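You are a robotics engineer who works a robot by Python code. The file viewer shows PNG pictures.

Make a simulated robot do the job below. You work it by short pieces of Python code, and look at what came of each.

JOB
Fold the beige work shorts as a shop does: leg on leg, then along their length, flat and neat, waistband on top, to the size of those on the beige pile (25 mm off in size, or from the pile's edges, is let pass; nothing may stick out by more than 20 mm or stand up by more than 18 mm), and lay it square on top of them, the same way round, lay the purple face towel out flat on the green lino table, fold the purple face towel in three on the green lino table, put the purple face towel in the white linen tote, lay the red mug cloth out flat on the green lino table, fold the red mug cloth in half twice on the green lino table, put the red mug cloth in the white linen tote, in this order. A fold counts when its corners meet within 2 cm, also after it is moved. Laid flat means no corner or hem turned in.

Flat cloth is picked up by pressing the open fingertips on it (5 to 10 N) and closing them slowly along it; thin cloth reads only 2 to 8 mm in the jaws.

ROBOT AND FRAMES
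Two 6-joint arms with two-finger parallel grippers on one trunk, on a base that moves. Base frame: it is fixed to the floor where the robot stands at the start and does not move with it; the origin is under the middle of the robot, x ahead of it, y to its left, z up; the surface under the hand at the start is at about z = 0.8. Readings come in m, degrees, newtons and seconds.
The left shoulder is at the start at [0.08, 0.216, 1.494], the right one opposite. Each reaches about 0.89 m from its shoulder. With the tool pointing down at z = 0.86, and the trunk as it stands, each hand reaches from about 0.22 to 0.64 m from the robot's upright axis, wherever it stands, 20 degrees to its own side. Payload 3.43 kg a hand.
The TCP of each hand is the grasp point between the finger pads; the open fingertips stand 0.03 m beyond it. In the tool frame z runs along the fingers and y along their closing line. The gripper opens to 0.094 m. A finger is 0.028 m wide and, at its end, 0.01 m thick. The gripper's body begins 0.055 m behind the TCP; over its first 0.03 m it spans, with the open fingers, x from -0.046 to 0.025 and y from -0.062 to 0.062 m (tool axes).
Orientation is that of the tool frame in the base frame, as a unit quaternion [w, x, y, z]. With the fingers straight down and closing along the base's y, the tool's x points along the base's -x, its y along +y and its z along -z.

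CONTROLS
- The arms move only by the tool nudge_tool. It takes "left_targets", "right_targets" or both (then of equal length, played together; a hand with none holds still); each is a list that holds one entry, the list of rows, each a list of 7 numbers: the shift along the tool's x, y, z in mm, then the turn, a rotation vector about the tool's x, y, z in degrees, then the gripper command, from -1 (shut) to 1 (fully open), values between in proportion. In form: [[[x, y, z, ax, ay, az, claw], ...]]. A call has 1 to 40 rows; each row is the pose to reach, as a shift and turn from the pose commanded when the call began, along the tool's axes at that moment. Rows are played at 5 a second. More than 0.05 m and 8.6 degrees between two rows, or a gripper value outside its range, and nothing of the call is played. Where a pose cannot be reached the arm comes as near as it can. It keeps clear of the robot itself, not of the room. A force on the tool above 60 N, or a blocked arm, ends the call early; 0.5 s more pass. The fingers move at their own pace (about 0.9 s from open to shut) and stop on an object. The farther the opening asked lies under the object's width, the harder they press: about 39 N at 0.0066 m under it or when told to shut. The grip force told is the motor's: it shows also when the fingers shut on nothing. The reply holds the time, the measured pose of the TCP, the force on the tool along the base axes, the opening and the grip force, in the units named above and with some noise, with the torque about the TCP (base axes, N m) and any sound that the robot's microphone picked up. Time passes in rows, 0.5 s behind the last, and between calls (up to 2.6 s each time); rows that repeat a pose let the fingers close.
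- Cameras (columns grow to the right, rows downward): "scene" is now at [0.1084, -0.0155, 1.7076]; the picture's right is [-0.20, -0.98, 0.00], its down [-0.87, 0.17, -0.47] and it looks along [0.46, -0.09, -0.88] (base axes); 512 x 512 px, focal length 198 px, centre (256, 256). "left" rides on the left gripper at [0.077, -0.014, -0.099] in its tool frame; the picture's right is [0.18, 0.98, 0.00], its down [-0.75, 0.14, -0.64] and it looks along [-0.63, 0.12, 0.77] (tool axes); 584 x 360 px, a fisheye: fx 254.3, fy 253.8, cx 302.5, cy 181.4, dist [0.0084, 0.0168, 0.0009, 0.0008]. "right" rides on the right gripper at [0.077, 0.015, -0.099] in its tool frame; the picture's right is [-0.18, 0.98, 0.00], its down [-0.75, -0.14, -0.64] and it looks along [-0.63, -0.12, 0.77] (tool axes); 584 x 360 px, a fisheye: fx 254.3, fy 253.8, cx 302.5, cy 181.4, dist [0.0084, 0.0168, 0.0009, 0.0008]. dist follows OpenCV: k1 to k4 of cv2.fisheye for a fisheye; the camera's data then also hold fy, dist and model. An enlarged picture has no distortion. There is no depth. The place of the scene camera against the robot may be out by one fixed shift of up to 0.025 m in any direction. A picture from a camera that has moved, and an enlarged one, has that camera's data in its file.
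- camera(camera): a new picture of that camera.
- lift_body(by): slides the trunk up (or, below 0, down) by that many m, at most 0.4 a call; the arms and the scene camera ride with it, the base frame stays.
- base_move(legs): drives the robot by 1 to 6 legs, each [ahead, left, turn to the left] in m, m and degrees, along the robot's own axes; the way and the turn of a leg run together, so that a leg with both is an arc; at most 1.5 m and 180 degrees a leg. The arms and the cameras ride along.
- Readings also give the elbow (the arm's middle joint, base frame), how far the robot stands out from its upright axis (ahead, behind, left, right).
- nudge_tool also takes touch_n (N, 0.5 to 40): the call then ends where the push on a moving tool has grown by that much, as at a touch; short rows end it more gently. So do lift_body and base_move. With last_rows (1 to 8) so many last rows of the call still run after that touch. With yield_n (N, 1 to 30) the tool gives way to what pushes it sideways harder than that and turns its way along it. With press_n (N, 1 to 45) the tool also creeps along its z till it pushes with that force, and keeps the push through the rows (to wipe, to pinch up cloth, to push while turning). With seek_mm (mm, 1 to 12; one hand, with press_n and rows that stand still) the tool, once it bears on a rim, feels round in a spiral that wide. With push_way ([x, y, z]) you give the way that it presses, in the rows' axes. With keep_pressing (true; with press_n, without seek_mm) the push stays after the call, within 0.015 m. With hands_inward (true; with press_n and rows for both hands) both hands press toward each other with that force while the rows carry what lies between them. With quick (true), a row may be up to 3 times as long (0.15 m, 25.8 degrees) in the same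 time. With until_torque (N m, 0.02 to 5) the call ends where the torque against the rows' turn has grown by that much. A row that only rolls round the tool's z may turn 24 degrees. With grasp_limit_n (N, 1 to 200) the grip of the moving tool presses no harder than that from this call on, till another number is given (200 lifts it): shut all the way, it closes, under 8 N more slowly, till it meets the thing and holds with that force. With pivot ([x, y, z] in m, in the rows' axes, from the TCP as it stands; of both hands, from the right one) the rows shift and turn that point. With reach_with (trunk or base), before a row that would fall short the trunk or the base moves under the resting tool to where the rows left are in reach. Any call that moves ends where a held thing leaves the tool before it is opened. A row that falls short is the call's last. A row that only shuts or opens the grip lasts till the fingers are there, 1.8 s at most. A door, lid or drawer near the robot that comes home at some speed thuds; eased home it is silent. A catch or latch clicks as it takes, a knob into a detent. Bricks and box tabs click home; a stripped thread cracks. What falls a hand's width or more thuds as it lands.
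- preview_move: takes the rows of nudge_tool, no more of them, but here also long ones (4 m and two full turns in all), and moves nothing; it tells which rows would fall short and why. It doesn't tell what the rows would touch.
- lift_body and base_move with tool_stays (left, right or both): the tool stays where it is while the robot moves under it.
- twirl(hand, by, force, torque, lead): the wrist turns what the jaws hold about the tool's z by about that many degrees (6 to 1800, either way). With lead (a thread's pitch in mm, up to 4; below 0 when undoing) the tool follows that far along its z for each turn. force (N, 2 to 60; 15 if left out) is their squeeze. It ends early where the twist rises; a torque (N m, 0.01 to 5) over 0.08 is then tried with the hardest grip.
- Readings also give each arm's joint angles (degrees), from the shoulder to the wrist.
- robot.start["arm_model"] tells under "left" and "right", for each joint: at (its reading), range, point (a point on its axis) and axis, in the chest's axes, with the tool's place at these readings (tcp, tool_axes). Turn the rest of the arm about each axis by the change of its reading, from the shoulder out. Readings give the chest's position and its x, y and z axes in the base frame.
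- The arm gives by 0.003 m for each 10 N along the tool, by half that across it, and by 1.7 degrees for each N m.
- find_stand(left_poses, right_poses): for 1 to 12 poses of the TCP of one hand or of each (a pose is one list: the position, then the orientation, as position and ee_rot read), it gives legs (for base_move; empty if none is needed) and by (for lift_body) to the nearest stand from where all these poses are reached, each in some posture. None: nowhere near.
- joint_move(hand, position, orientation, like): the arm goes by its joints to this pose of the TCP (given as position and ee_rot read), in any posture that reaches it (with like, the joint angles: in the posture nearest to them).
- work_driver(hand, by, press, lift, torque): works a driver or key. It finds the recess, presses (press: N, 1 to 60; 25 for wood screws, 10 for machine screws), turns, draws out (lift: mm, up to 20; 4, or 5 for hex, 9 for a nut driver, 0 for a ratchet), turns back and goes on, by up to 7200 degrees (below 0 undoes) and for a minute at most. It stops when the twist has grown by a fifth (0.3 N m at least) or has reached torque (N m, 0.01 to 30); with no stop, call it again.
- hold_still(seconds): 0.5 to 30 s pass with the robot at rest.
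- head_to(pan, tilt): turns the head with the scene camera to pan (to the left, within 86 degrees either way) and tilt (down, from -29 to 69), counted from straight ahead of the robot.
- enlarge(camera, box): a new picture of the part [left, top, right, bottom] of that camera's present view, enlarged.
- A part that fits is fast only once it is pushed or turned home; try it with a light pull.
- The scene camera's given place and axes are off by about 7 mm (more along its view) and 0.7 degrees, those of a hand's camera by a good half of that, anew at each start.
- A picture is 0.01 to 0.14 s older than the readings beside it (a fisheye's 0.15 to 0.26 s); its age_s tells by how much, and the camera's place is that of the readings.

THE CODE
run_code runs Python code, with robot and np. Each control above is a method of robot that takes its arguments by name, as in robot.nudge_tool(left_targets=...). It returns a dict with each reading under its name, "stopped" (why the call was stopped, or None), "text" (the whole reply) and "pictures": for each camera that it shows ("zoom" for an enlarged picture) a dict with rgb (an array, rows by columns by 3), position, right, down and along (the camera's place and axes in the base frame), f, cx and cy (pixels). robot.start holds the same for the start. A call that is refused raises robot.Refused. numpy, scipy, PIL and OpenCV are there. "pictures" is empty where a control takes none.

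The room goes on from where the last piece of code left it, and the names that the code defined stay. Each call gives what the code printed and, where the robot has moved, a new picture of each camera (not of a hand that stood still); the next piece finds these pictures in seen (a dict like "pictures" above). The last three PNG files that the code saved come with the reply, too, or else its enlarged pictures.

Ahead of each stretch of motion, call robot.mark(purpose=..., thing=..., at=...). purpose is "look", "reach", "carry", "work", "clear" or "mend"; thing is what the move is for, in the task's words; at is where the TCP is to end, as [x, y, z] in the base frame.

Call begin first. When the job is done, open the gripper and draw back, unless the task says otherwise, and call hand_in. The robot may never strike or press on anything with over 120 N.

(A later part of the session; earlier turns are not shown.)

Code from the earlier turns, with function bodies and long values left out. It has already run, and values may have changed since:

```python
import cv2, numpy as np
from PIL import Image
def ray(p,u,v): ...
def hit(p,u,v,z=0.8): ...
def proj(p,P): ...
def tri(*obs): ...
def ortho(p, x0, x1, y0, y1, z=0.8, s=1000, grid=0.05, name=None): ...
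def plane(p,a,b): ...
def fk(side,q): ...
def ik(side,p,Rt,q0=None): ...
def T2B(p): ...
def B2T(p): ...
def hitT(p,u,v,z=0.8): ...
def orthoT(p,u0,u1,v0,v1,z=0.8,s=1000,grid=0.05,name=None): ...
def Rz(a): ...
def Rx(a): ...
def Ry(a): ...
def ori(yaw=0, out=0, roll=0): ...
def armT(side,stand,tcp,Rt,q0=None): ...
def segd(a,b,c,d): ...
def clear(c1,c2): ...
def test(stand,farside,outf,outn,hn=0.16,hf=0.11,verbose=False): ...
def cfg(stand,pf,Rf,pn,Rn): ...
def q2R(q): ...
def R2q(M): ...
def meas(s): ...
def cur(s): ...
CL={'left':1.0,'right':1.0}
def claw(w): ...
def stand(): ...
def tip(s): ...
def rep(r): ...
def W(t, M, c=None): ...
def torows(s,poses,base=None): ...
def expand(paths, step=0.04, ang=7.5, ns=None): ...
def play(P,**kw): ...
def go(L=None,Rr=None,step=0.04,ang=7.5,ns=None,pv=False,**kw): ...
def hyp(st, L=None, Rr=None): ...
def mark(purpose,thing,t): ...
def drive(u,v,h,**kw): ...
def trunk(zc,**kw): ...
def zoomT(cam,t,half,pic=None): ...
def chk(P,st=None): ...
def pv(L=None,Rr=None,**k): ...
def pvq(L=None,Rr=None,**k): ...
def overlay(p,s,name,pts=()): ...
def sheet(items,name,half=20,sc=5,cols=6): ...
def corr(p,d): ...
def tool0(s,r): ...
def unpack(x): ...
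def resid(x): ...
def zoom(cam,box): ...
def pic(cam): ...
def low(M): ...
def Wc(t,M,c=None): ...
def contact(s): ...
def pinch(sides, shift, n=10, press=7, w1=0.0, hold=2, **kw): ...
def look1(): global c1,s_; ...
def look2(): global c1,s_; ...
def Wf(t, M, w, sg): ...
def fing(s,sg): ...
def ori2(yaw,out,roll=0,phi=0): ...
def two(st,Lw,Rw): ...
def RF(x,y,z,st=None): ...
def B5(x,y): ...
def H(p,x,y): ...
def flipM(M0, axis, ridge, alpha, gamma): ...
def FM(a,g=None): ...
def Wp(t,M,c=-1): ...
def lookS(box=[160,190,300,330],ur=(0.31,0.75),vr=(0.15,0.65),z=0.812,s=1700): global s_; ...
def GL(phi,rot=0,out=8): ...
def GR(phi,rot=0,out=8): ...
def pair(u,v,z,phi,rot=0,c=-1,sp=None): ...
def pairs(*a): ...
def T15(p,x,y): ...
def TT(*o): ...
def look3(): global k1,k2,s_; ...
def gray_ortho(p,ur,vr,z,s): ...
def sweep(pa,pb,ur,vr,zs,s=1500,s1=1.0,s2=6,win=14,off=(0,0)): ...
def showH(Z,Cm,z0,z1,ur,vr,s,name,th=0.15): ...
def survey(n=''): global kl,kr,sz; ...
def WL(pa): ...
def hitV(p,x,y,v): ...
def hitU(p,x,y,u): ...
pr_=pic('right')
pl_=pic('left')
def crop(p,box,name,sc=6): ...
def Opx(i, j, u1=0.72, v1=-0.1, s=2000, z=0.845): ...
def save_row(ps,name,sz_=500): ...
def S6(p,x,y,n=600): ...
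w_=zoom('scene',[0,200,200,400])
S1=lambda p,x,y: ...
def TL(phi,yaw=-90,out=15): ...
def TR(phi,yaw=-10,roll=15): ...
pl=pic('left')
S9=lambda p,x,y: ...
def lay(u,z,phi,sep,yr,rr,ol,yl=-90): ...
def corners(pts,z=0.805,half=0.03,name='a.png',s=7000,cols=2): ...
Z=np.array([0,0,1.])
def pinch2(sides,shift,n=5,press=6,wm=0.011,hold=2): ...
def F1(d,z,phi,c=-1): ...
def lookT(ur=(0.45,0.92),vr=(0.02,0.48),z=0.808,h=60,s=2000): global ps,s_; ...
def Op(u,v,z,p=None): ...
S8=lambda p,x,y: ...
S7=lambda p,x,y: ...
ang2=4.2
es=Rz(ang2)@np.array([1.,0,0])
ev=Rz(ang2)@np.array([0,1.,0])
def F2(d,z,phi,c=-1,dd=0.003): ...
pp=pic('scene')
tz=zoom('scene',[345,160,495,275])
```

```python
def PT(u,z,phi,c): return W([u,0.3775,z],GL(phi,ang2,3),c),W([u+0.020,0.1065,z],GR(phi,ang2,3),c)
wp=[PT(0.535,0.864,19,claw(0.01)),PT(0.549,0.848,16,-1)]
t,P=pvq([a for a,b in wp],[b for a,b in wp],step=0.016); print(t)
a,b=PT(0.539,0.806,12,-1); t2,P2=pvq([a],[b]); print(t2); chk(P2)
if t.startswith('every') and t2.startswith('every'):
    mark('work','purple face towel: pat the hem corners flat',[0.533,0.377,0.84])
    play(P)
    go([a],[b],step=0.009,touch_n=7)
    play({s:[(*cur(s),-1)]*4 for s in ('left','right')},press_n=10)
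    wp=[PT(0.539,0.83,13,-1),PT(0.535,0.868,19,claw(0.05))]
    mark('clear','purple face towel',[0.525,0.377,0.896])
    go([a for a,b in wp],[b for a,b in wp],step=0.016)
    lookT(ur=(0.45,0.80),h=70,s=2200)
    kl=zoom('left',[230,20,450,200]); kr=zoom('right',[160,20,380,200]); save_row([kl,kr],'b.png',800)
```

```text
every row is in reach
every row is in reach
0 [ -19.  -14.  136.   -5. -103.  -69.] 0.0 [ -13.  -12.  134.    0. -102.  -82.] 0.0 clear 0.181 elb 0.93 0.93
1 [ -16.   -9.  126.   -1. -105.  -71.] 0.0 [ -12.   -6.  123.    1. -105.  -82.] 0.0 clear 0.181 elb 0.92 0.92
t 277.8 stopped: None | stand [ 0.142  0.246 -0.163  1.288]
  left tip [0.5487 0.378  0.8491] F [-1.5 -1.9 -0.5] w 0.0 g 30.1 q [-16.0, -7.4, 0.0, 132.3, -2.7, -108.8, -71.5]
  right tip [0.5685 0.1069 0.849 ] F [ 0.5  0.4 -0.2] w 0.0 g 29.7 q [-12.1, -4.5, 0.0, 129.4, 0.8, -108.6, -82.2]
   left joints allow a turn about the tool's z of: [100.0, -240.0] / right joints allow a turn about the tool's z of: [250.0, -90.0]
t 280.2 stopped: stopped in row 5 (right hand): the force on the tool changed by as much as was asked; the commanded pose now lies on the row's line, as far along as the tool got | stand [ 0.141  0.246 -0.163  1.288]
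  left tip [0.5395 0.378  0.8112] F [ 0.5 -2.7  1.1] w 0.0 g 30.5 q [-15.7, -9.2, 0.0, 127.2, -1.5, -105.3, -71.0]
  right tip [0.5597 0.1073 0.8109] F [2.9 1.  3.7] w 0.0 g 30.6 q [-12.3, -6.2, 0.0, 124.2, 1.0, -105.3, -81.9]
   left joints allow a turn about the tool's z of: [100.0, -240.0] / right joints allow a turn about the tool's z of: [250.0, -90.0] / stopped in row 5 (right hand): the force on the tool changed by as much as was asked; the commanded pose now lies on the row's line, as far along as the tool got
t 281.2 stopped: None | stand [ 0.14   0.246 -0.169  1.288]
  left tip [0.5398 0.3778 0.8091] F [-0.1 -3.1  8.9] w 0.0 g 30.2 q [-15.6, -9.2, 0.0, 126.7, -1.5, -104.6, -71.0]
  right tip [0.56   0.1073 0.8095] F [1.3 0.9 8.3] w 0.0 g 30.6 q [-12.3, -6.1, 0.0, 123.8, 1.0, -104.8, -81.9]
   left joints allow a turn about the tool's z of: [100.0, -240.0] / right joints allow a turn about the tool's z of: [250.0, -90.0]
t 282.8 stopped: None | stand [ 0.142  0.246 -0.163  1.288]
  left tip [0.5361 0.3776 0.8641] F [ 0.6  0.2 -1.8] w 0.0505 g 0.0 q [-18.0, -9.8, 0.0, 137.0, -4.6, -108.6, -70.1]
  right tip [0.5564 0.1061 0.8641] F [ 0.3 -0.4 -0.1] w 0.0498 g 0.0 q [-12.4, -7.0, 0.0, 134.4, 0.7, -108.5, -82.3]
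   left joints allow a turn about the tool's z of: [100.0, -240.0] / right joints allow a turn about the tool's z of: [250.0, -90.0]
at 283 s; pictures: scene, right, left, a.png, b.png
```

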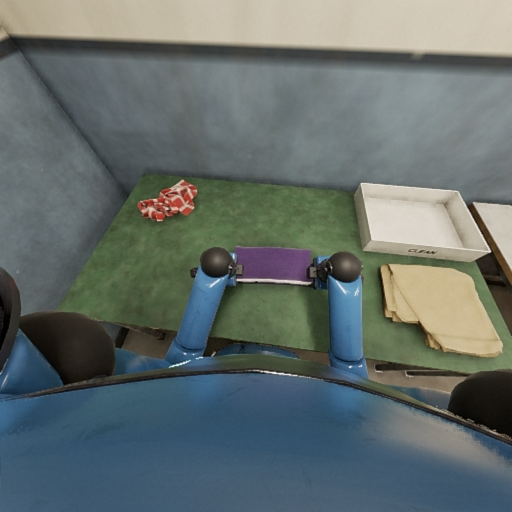

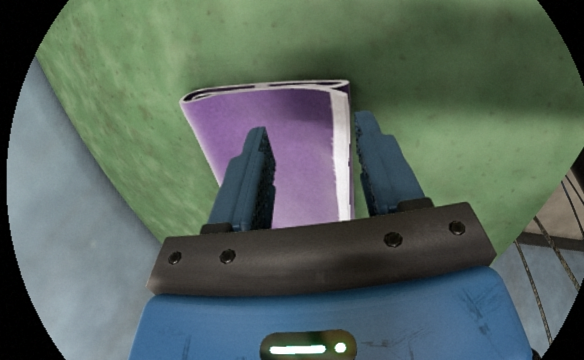

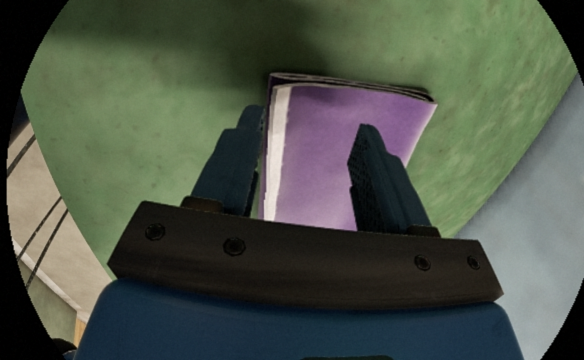

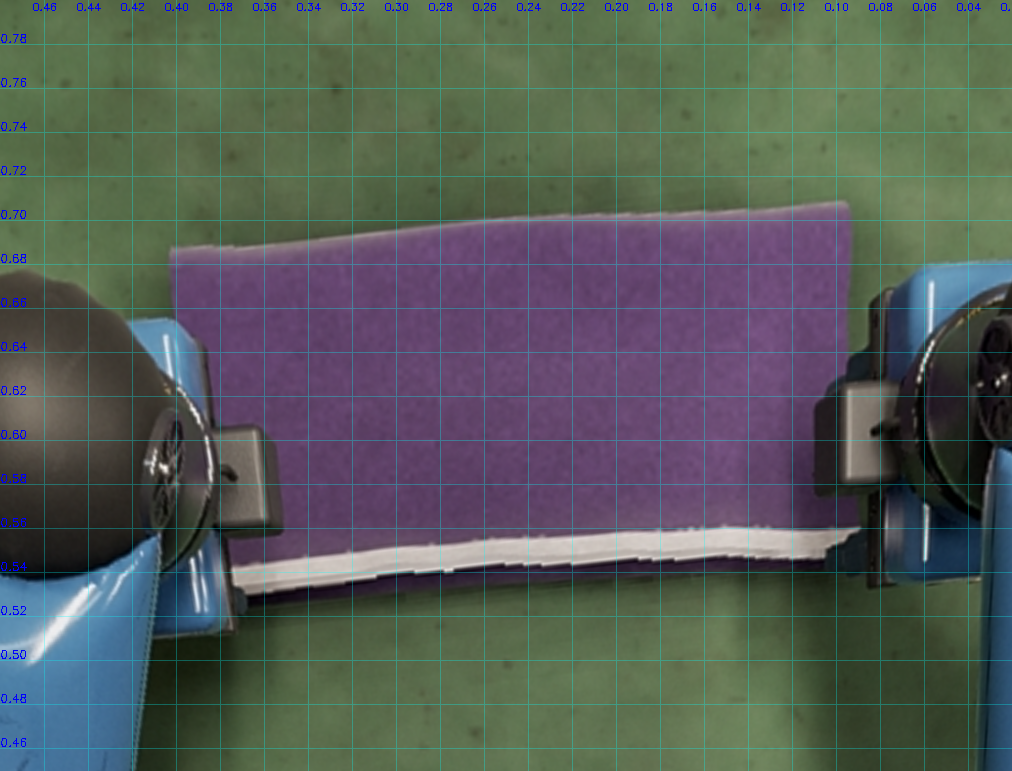

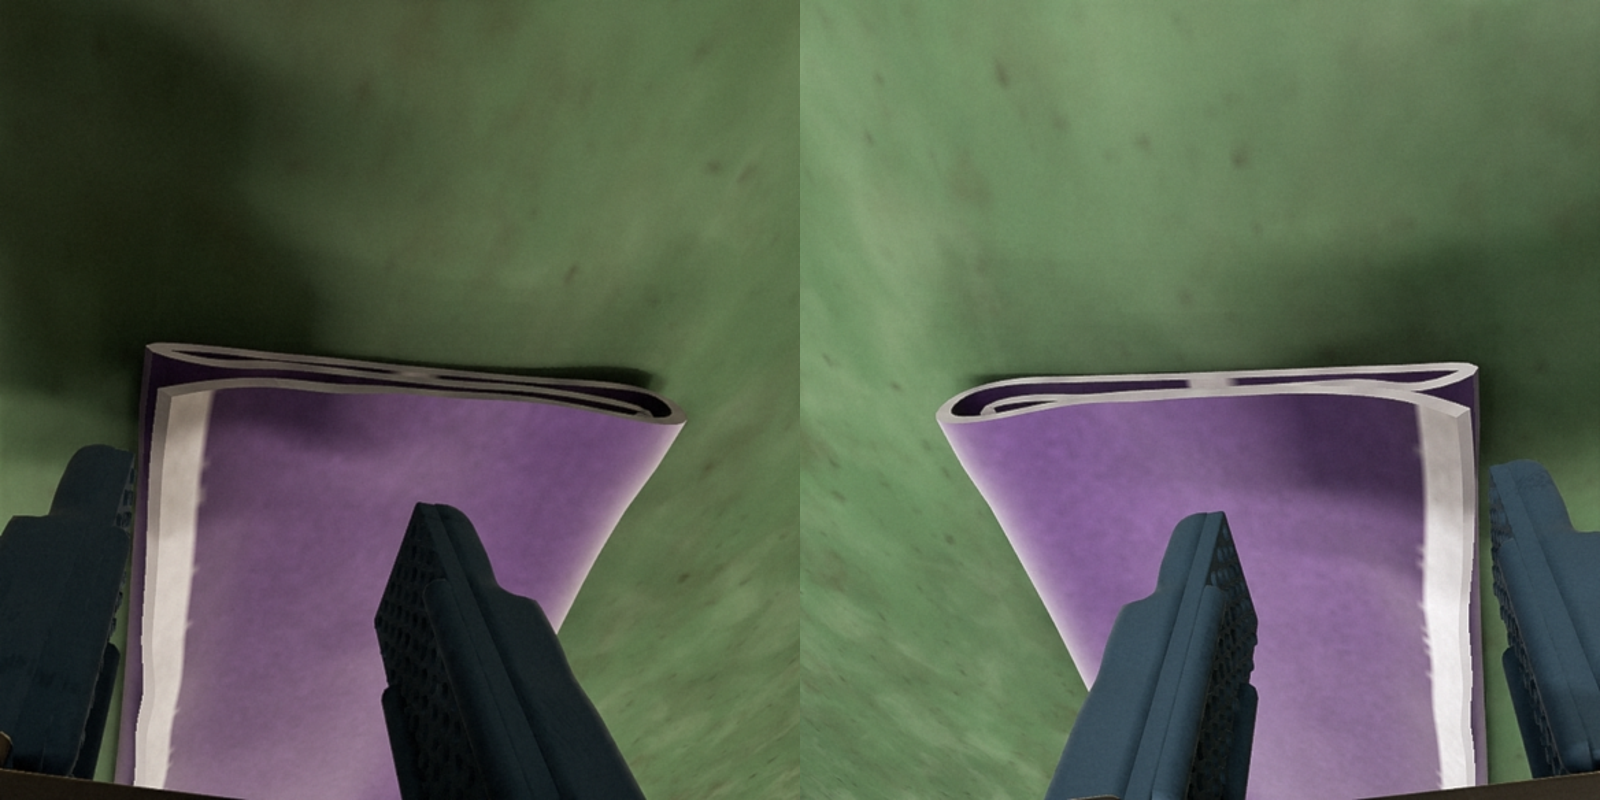

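```python
for nm,p,q,v in [('L fold',kl,(146,348),0.3895),('L hem',kl,(163,391),0.389),('L far',kl,(686,421),0.397),('L hem1',kl,(650,413),0.395),('R fold',kr,(677,367),0.094),('R hem',kr,(664,412),0.094),('R far',kr,(137,415),0.101),('R hem1',kr,(185,410),0.104)]:
    print(nm,hitV(*S8(p,*q),v))
print(hitT(*S8(kl,146,348),0.806),hitT(*S8(kr,677,367),0.806))
```

```text
L fold [0.5255 0.3895 0.7989]
L hem [0.5244 0.389  0.8219]
L far [0.6914 0.397  0.8127]
L hem1 [0.6852 0.395  0.8045]
R fold [0.5441 0.094  0.8058]
R hem [0.5427 0.094  0.8287]
R far [0.6926 0.101  0.8304]
R hem1 [0.6849 0.104  0.8205]
[0.5236 0.3919 0.806 ] [0.544  0.0939 0.806 ]
at 283 s; pictures: none, as the robot has not moved
```

```python
w=0.044
Ml=GL(11,ang2,2); Mr=GR(11,ang2,2)
cl=np.array([0.5245,0.3905,0])+es*(w/2-0.0045)-ev*0.0135; cr=np.array([0.543,0.094,0])+es*(w/2-0.0045)+ev*0.0135
mark('reach','purple face towel: near corners, all layers',cl+Z*0.835)
L=[W(cl-es*0.003+Z*0.835,GL(13,ang2,2),claw(w+0.004))];Rr=[W(cr-es*0.003+Z*0.835,GR(13,ang2,2),claw(w+0.004))]
print(pvq(L,Rr)[0]); go(L,Rr,step=0.015)
go([W(cl+Z*0.80,Ml,claw(w))],[W(cr+Z*0.80,Mr,claw(w))],step=0.007,touch_n=6)
print(fing('left',-1),fing('left',1),fing('right',1),fing('right',-1))
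kl=zoom('left',[230,40,390,200]); kr=zoom('right',[220,40,380,200]); save_row([kl,kr],'a.png',700)
```

```text
every row is in reach
t 284.0 stopped: None | stand [ 0.142  0.246 -0.169  1.288]
  left tip [0.54   0.378  0.8347] F [ 0.5 -1.4  1.7] w 0.0475 g 0.1 q [-16.3, -7.8, 0.0, 130.4, -2.5, -109.4, -70.7]
  right tip [0.5561 0.1085 0.8345] F [ 1.  -0.5  0.4] w 0.0469 g 0.1 q [-13.3, -5.4, 0.0, 128.0, -0.1, -109.4, -81.5]
   left joints allow a turn about the tool's z of: [100.0, -240.0] / right joints allow a turn about the tool's z of: [250.0, -90.0]
t 285.9 stopped: stopped in row 6 (left hand): the force on the tool changed by as much as was asked; the commanded pose now lies on the row's line, as far along as the tool got | stand [ 0.142  0.246 -0.163  1.287]
  left tip [0.5426 0.3783 0.8072] F [-0.2 -1.6  2.8] w 0.0446 g 0.3 q [-15.8, -8.2, 0.0, 125.7, -2.0, -105.9, -70.8]
  right tip [0.5585 0.1087 0.8076] F [1.3 0.7 0.9] w 0.0439 g 0.9 q [-13.0, -5.8, 0.0, 123.4, 0.4, -106.0, -81.3]
   left joints allow a turn about the tool's z of: [100.0, -240.0] / right joints allow a turn about the tool's z of: [250.0, -90.0] / stopped in row 6 (left hand): the force on the tool changed by as much as was asked; the commanded pose now lies on the row's line, as far along as the tool got
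[0.5202 0.3873 0.8023] [0.5638 0.3904 0.8113] [0.5378 0.0971 0.8029] [0.5807 0.1001 0.8116]
at 286 s; pictures: scene, right, left, a.png
```

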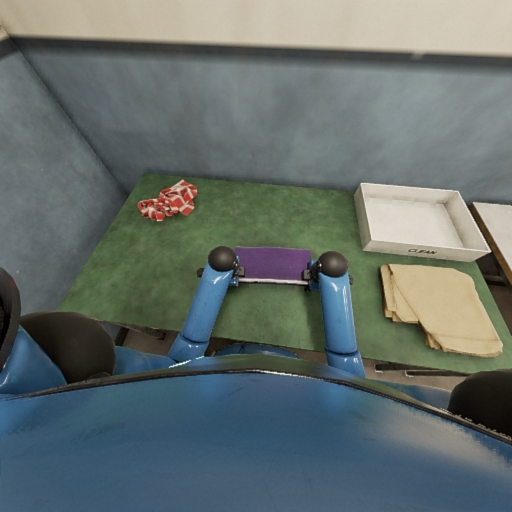

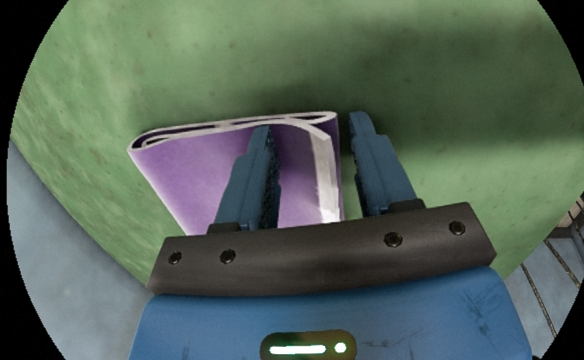

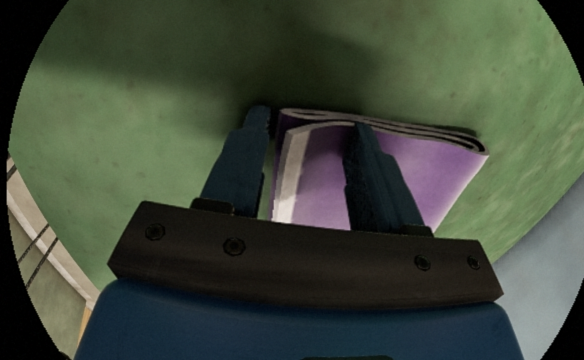

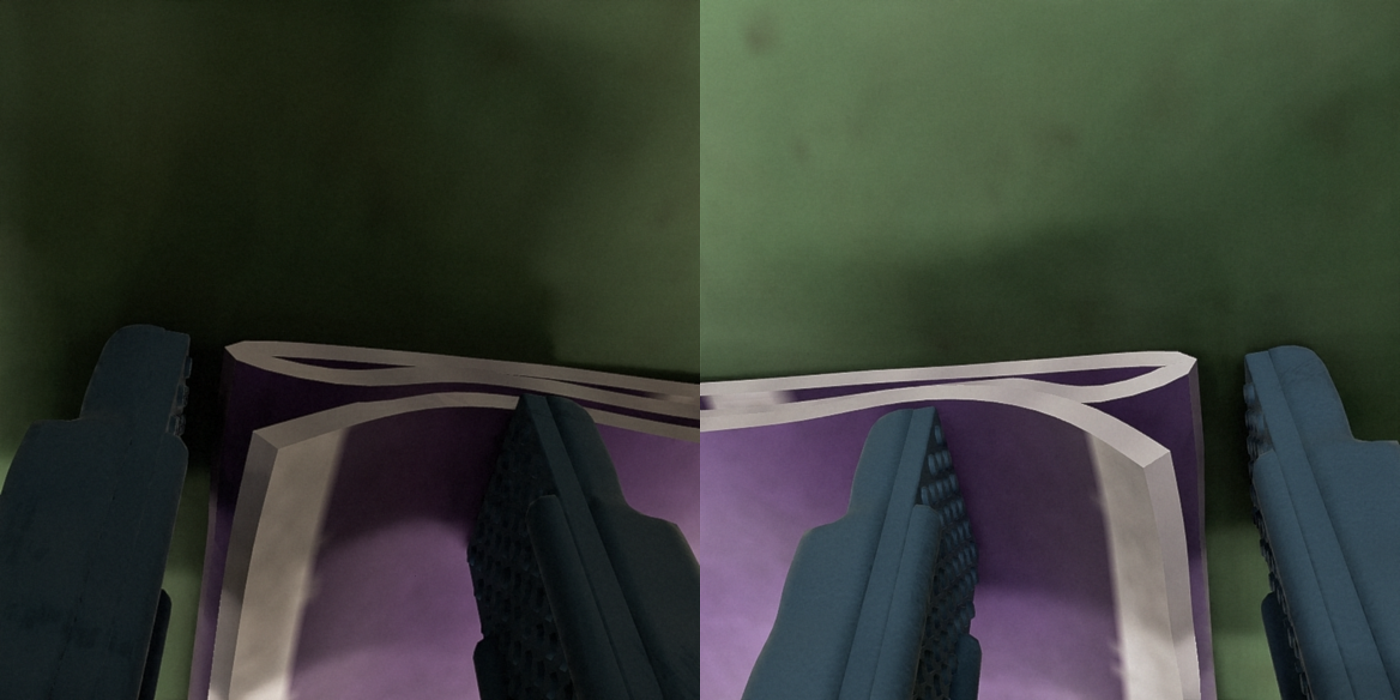

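```python
mark('work','purple face towel: pinch all layers',cl+es*0.01+Z*0.838)
P={}
for s,G,sg in (('left',GL,1),('right',GR,-1)):
    p,M=meas(s); w0=0.044; fi=p+0.03*M[:,2]+sg*M[:,1]*w0/2   # inner finger's tip
    rows=[(p,M,claw(w0))]*2
    for i,(w_,ph) in enumerate([(0.038,12.5),(0.032,14),(0.026,16),(0.020,18),(0.014,19),(0.012,19),(0.012,19),(0.012,19)]):
        Mi=G(ph,ang2,2); c=fi-sg*Mi[:,1]*w_/2
        rows.append(W(c,Mi,claw(w_) if i<5 else -1))
    P[s]=rows
play(P,press_n=6,grasp_limit_n=18)
kl=zoom('left',[230,40,390,200]); kr=zoom('right',[220,40,380,200]); save_row([kl,kr],'a.png',700)
```

```text
t 289.1 stopped: None | stand [ 0.141  0.246 -0.169  1.288]
  left tip [0.5594 0.3787 0.809 ] F [-1.1 -1.1  5.4] w 0.0096 g 17.7 q [-16.9, -10.4, 0.0, 126.4, -4.9, -97.5, -70.4]
  right tip [0.5752 0.1107 0.8075] F [2.7 1.4 5.4] w 0.0073 g 24.9 q [-13.5, -8.3, 0.0, 124.2, -0.8, -96.7, -81.7]
   left joints allow a turn about the tool's z of: [100.0, -240.0] / right joints allow a turn about the tool's z of: [250.0, -90.0]
at 289 s; pictures: scene, right, left, a.png
```

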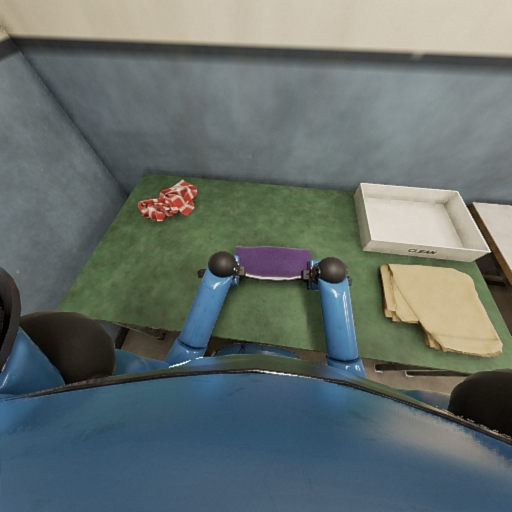

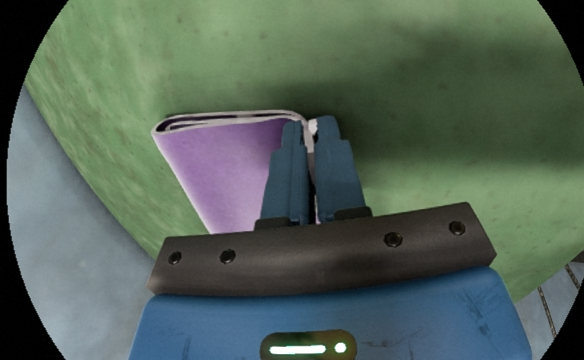

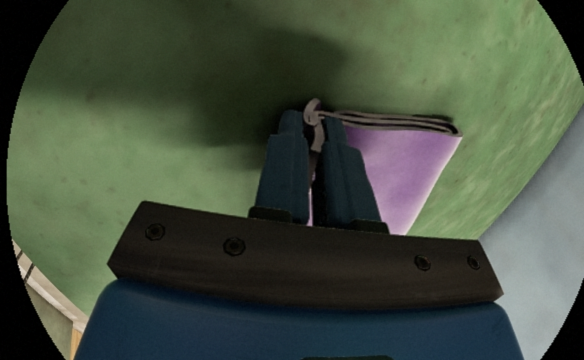

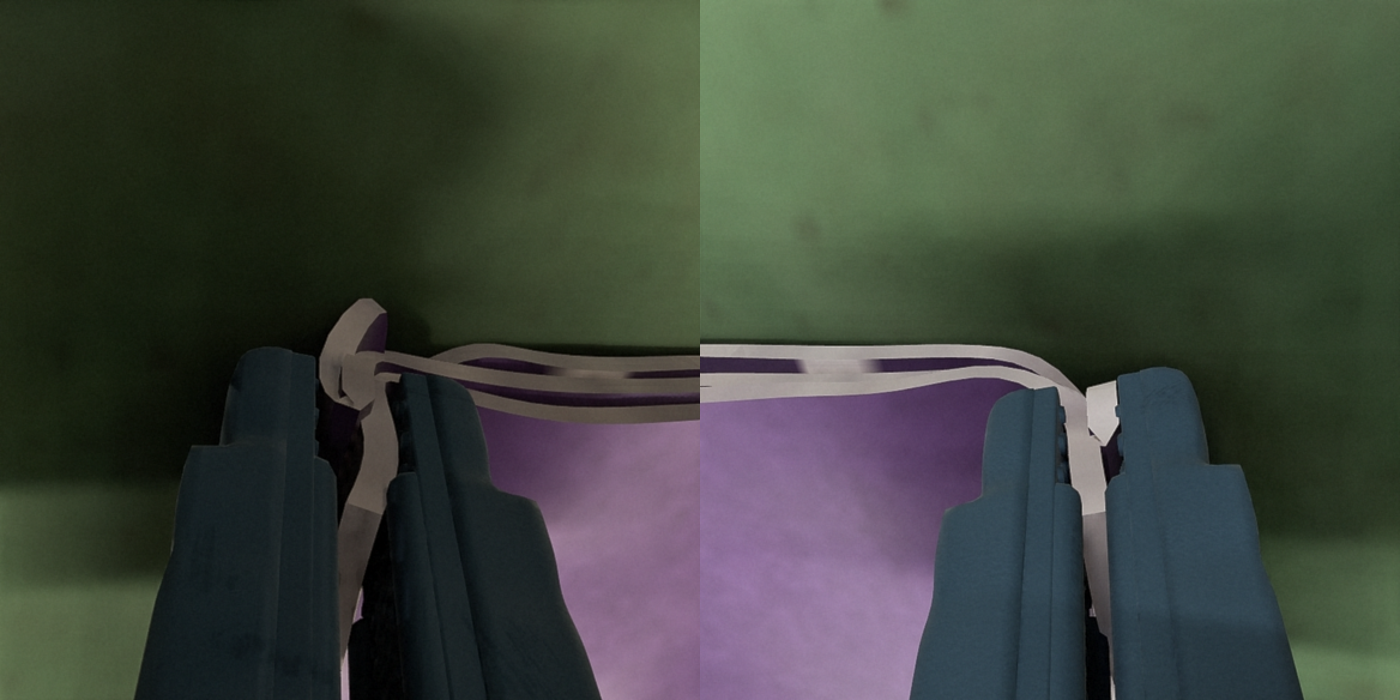

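```python
CL['left']=CL['right']=-1
tl=tip('left');tr=tip('right'); sep=np.linalg.norm((tl-tr)[:2]); print(sep)
def CT(u,v,z,phi,a,c=-1,sp=None):
    sp=sep if sp is None else sp
    e=Rz(a)@np.array([0,1.,0]); c0=np.array([u,v,z])
    return W(c0+e*sp/2,GL(phi,a,2),c),W(c0-e*sp/2,GR(phi,a,2),c)
vm=(tl[1]+tr[1])/2
wp=[CT(0.575,vm,0.835,20,3.4),CT(0.62,vm,0.905,28,3),CT(0.70,vm,0.985,40,2)]
t,P=pvq([a for a,b in wp],[b for a,b in wp],step=[0.012,0.02,0.025]); print(t)
if t.startswith('every'):
    mark('carry','purple face towel: to the tote',[0.68,0.38,1.01])
    play(P)
    ps=pic('scene'); x,y=proj(ps,T2B([0.70,vm,0.92])); s_=zoom('scene',[x-65,y-65,x+65,y+65]); Image.fromarray(s_['rgb']).resize((900,900),Image.BICUBIC).save('a.png')
    kl=zoom('left',[150,0,400,180]); kr=zoom('right',[210,0,460,180]); save_row([kl,kr],'b.png',700)
```

```text
0.2685080985912659
every row is in reach
t 292.4 stopped: None | stand [ 0.142  0.247 -0.163  1.288]
  left tip [0.6963 0.3792 0.9812] F [-1.9 -4.1 -1.8] w 0.0073 g 25.6 q [-14.0, 10.8, 0.0, 130.0, -8.9, -101.6, -79.6]
  right tip [0.7052 0.1106 0.983 ] F [ 1.9  0.7 -0.9] w 0.0073 g 24.0 q [-11.6, 12.1, 0.0, 128.8, -4.5, -101.3, -83.6]
   left joints allow a turn about the tool's z of: [90.0, -250.0] / right joints allow a turn about the tool's z of: [250.0, -80.0]
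at 294 s; pictures: scene, right, left, a.png, b.png
```

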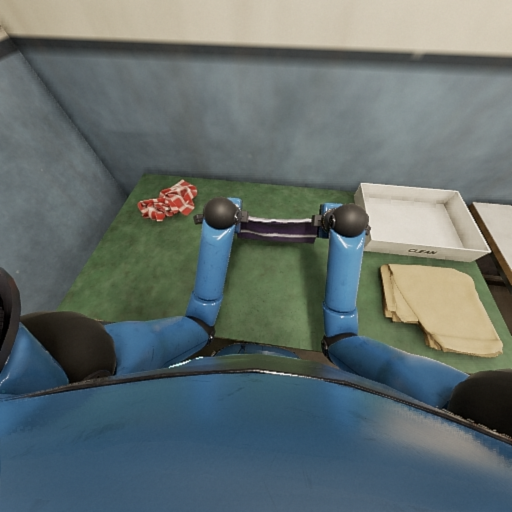

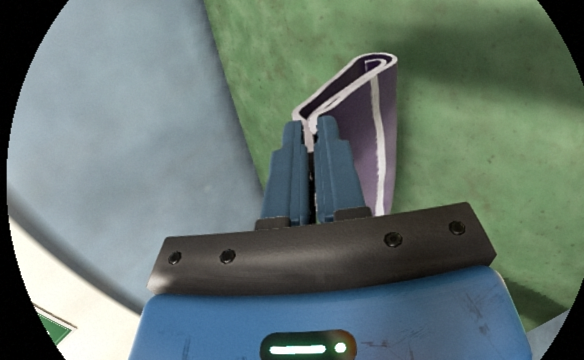

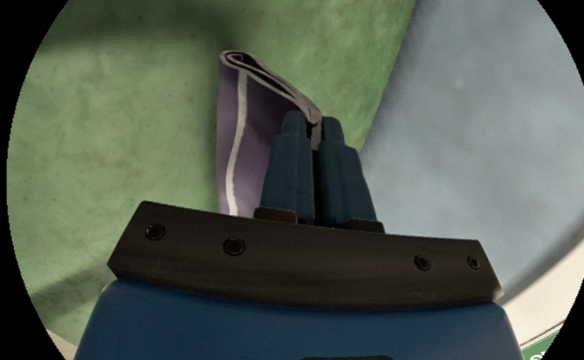

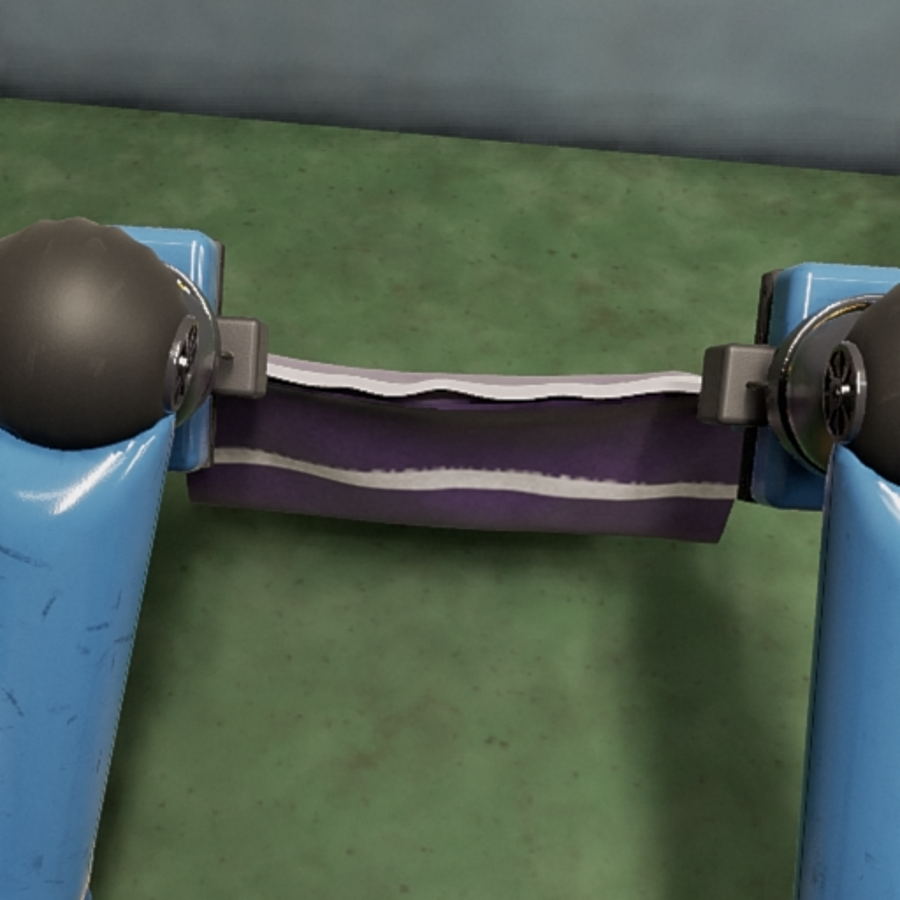

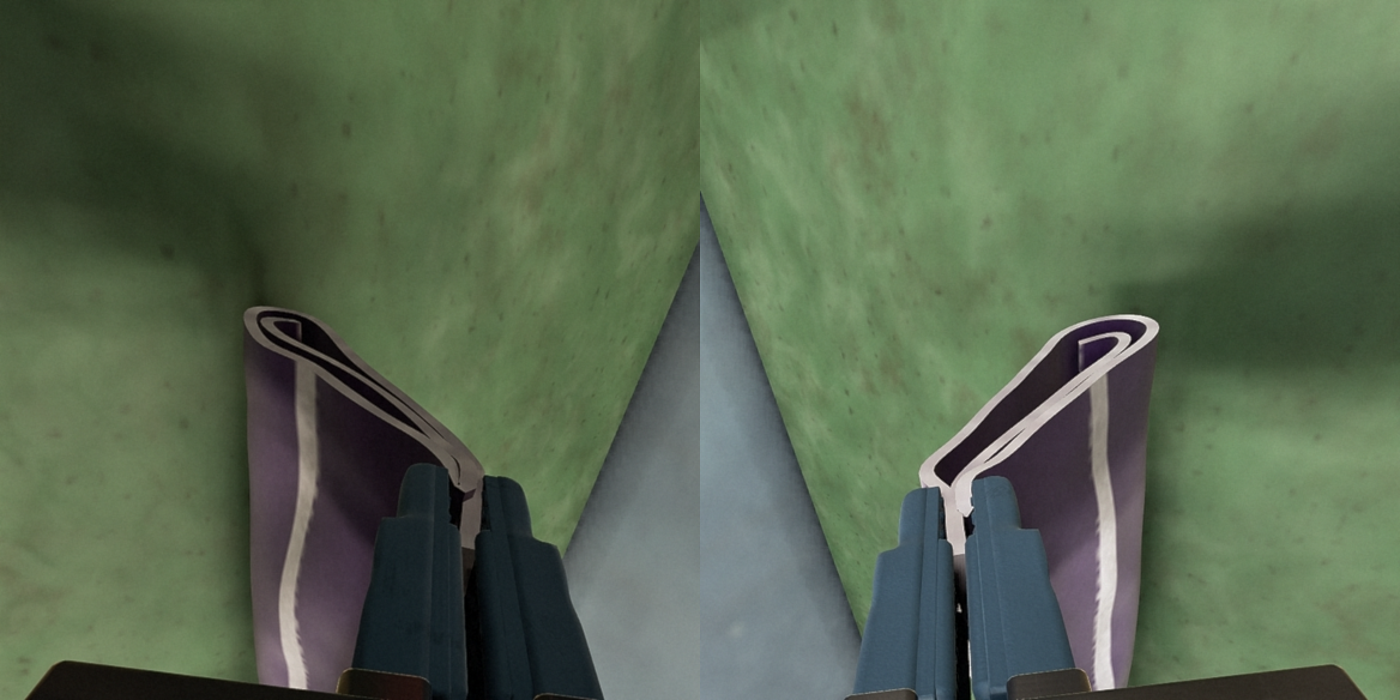

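```python
print(hitV(*S7(kl,255,308),0.392),hitV(*S7(kr,445,316),0.097))
stT=np.array([0.138,-0.165,-3.0,1.30])
for u,z,phi in [(0.92,1.08,56),(0.99,1.0,45),(0.975,0.955,40),(0.92,0.89,30),(0.86,0.83,22),(0.845,0.815,19)]:
    a,b=CT(u,-0.32,z,phi,0); print(u,z,phi,end=' '); two(stT,a,b)
a,b=CT(0.92,0.247-0.10,1.08,56,2); two(stand(),a,b)
```

```text
[0.709  0.392  0.8353] [0.7155 0.097  0.8456]
0.92 1.08 56 L [-21.  41.  85. -19. -73. -70.] 0.0 R [  6.  39.  90.   9. -74. -97.] 0.0 clear 0.175 elb 1.05
0.99 1.0 45 L [-18.  55.  49. -14. -61. -68.] 0.0 R [  4.  52.  55.   8. -63. -99.] 0.0 clear 0.175 elb 1.12
0.975 0.955 40 L [-18.  54.  45. -13. -61. -68.] 0.0 R [  4.  51.  52.   7. -63. -99.] 0.0 clear 0.175 elb 1.12
0.92 0.89 30 L [-18.  49.  49.  -9. -69. -68.] 0.0 R [  4.  45.  56.   6. -71. -98.] 0.0 clear 0.175 elb 1.09
0.86 0.83 22 L [-19.  41.  54.  -7. -75. -67.] 0.0 R [  5.  38.  61.   5. -77. -98.] 0.0 clear 0.175 elb 1.05
0.845 0.815 19 L [-20.  41.  54.  -5. -76. -67.] 0.0 R [  5.  37.  60.   5. -79. -98.] 0.0 clear 0.175 elb 1.05
L [-20.  40.  90. -16. -76. -73.] 0.0 R [  4.  38.  95.   7. -77. -95.] 0.0 clear 0.175 elb 1.04
at 294 s; pictures: none, as the robot has not moved
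```

```python
a,b=CT(0.915,0.247-0.112,1.075,55,2.8)
t,P=pvq([a],[b],step=0.028); print(t)
if t.startswith('every'):
    mark('carry','purple face towel: to the tote',[0.89,-0.18,1.09])
    play(P)
    drive(0.137,-0.165,-3)
    ps=pic('scene'); x,y=proj(ps,T2B([0.88,-0.33,0.88])); s_=zoom('scene',[x-75,y-75,x+75,y+75]); Image.fromarray(s_['rgb']).resize((900,900),Image.BICUBIC).save('a.png')
    orthoT(s_,0.68,1.10,-0.60,-0.08,0.88,s=1800,grid=0.02,name='b.png')
```

```text
every row is in reach
t 296.9 stopped: None | stand [ 0.142  0.247 -0.163  1.288]
  left tip [0.9098 0.2685 1.0689] F [-1.1 -1.  -3. ] w 0.0073 g 26.1 q [-21.3, 40.3, 0.0, 88.6, -18.2, -77.1, -71.6]
  right tip [0.9224 0.0001 1.0717] F [ 1.8  1.8 -1.6] w 0.0073 g 23.3 q [5.1, 37.7, 0.0, 94.1, 8.5, -77.7, -96.3]
   left joints allow a turn about the tool's z of: [100.0, -240.0] / right joints allow a turn about the tool's z of: [260.0, -70.0]
t 300.3 stopped: None | stand [ 0.135 -0.171 -3.517  1.288]
  left tip [ 0.903  -0.1932  1.0684] F [-1.2 -1.2 -1.2] w 0.0073 g 25.1 q [-21.3, 40.2, 0.0, 88.7, -18.2, -77.0, -71.5]
  right tip [ 0.9002 -0.4617  1.0709] F [2.9 1.2 0.5] w 0.0073 g 23.5 q [5.0, 37.7, 0.0, 94.1, 8.2, -77.7, -96.5]
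at 301 s; pictures: scene, right, left, a.png, b.png
```

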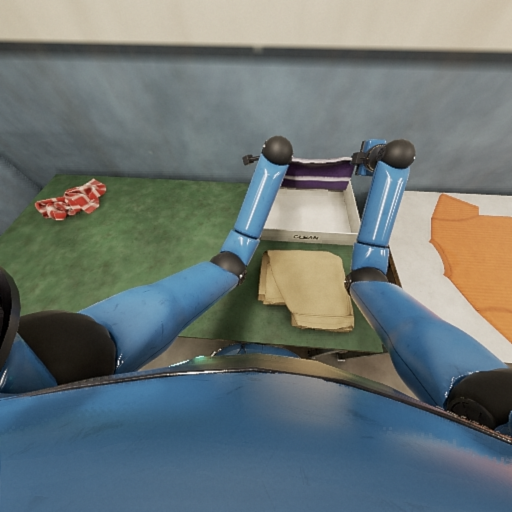

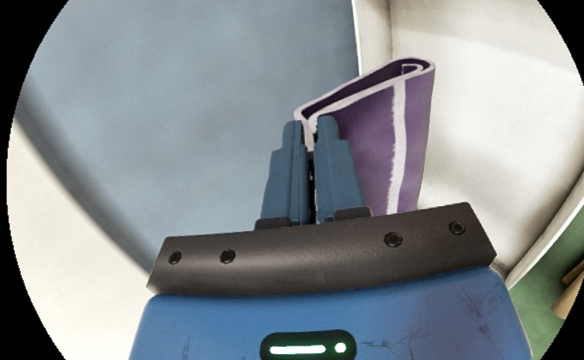

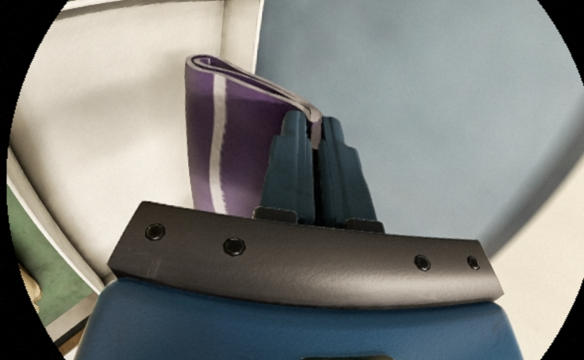

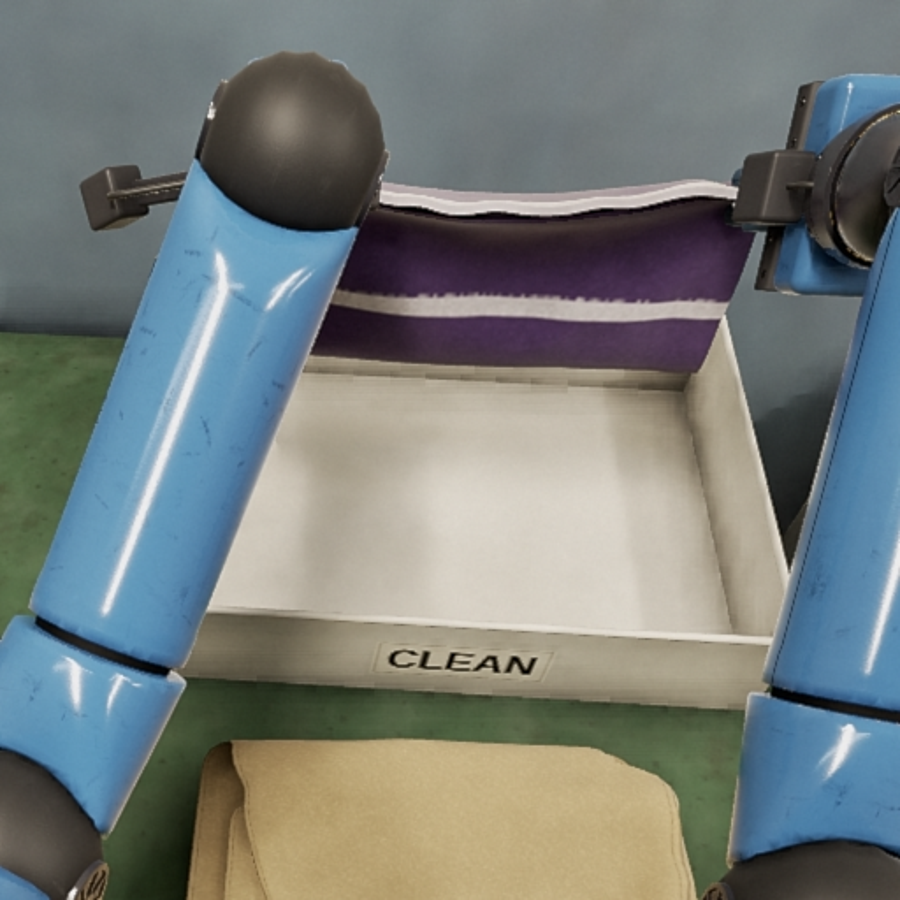

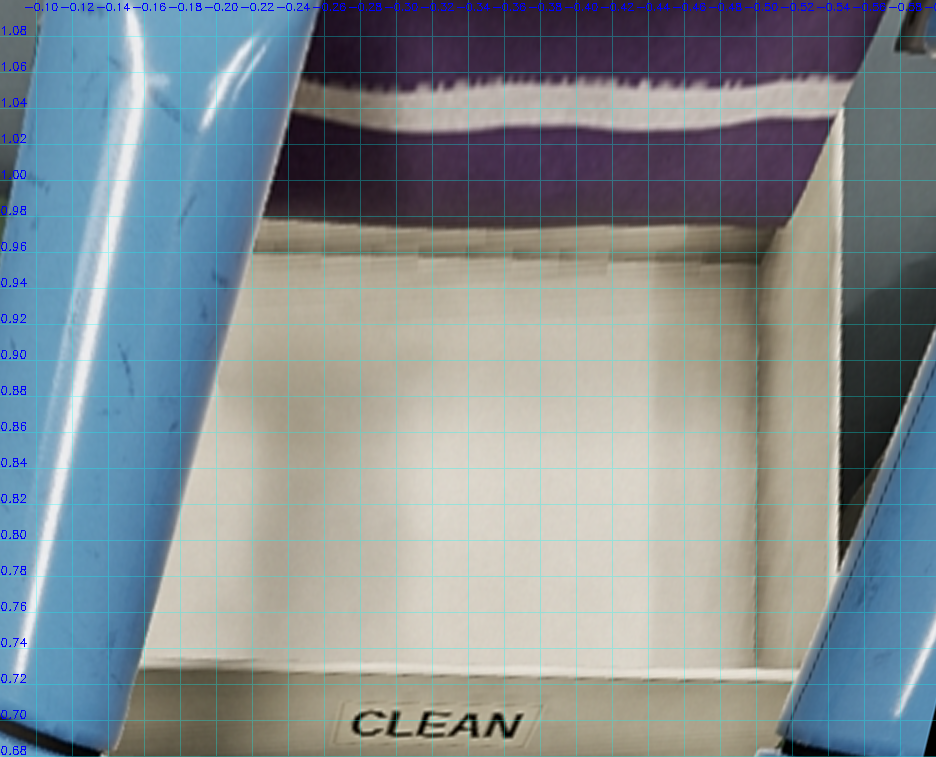

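```python
wp=[CT(0.985,-0.328,0.985,46,-0.8),CT(0.978,-0.328,0.952,42,-0.8),CT(0.925,-0.328,0.885,31,-0.8),CT(0.880,-0.328,0.838,22,-0.8),CT(0.866,-0.328,0.824,17,-0.8)]
t,P=pvq([a for a,b in wp],[b for a,b in wp],step=[0.022,0.016,0.02,0.018,0.01]); print(t,len(P['left'])); chk(P)
if t.startswith('every'):
    mark('carry','purple face towel: into the tote',[0.857,-0.194,0.852])
    play(P)
    ps=pic('scene'); x,y=proj(ps,T2B([0.88,-0.33,0.85])); s_=zoom('scene',[x-60,y-60,x+60,y+60]); orthoT(s_,0.72,1.06,-0.56,-0.10,0.815,s=2000,grid=0.02,name='a.png')
    kl=zoom('left',[250,30,490,210]); kr=zoom('right',[120,30,360,210]); save_row([kl,kr],'b.png',800)
```

```text
every row is in reach 19
0 [-20.  42.  84. -17. -75. -71.] 0.0 [  5.  39.  89.   8. -76. -97.] 0.0 clear 0.174 elb 1.04 1.03
1 [-20.  43.  79. -16. -73. -71.] 0.0 [  4.  41.  84.   8. -73. -97.] 0.0 clear 0.174 elb 1.05 1.04
2 [-19.  45.  73. -16. -70. -70.] 0.0 [  4.  43.  78.   8. -71. -97.] 0.0 clear 0.174 elb 1.06 1.05
3 [-18.  48.  67. -15. -68. -70.] 0.0 [  4.  45.  72.   8. -69. -97.] 0.0 clear 0.175 elb 1.07 1.06
4 [-18.  50.  59. -14. -64. -70.] 0.0 [  4.  47.  65.   7. -66. -98.] 0.0 clear 0.175 elb 1.09 1.07
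5 [-17.  54.  51. -14. -61. -69.] 0.0 [  4.  51.  57.   7. -62. -98.] 0.0 clear 0.175 elb 1.10 1.09
6 [-17.  54.  49. -14. -61. -69.] 0.0 [  4.  51.  56.   7. -62. -98.] 0.0 clear 0.175 elb 1.10 1.09
7 [-17.  54.  48. -13. -60. -69.] 0.0 [  4.  51.  54.   7. -62. -98.] 0.0 clear 0.175 elb 1.11 1.09
8 [-17.  54.  46. -13. -60. -69.] 0.0 [  4.  51.  53.   7. -62. -98.] 0.0 clear 0.175 elb 1.11 1.09
9 [-17.  53.  47. -12. -62. -69.] 0.0 [  4.  50.  54.   7. -64. -98.] 0.0 clear 0.175 elb 1.10 1.08
10 [-17.  52.  47. -11. -64. -69.] 0.0 [  4.  48.  54.   6. -67. -98.] 0.0 clear 0.175 elb 1.09 1.07
11 [-17.  51.  48. -10. -66. -69.] 0.0 [  4.  47.  55.   6. -68. -98.] 0.0 clear 0.175 elb 1.09 1.07
12 [-18.  50.  48.  -9. -68. -69.] 0.0 [  4.  46.  55.   6. -70. -98.] 0.0 clear 0.175 elb 1.08 1.06
13 [-18.  49.  48.  -8. -69. -69.] 0.0 [  4.  45.  55.   5. -72. -98.] 0.0 clear 0.175 elb 1.08 1.06
14 [-18.  48.  48.  -8. -71. -69.] 0.0 [  4.  44.  55.   5. -74. -97.] 0.0 clear 0.175 elb 1.07 1.05
15 [-18.  47.  48.  -7. -72. -69.] 0.0 [  4.  44.  55.   5. -75. -97.] 0.0 clear 0.175 elb 1.07 1.05
16 [-18.  47.  48.  -6. -74. -69.] 0.0 [  4.  43.  55.   5. -76. -97.] 0.0 clear 0.175 elb 1.07 1.05
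17 [-18.  47.  46.  -5. -75. -69.] 0.0 [  4.  44.  53.   4. -78. -97.] 0.0 clear 0.175 elb 1.07 1.05
18 [-18.  48.  44.  -4. -75. -69.] 0.0 [  4.  44.  51.   4. -79. -97.] 0.0 clear 0.175 elb 1.07 1.05
t 305.8 stopped: None | stand [ 0.135 -0.17  -3.493  1.288]
  left tip [ 0.8679 -0.1923  0.8246] F [ 1.2 -2.4  1.7] w 0.0073 g 25.4 q [-18.0, 48.3, 0.0, 44.0, -4.3, -75.6, -69.1]
  right tip [ 0.8637 -0.4614  0.8245] F [1.2 0.2 0.7] w 0.0069 g 22.9 q [4.1, 44.1, 0.0, 51.9, 4.1, -79.3, -97.4]
   left joints allow a turn about the tool's z of: [100.0, -240.0] / right joints allow a turn about the tool's z of: [270.0, -70.0]
at 306 s; pictures: scene, right, left, a.png, b.png
```

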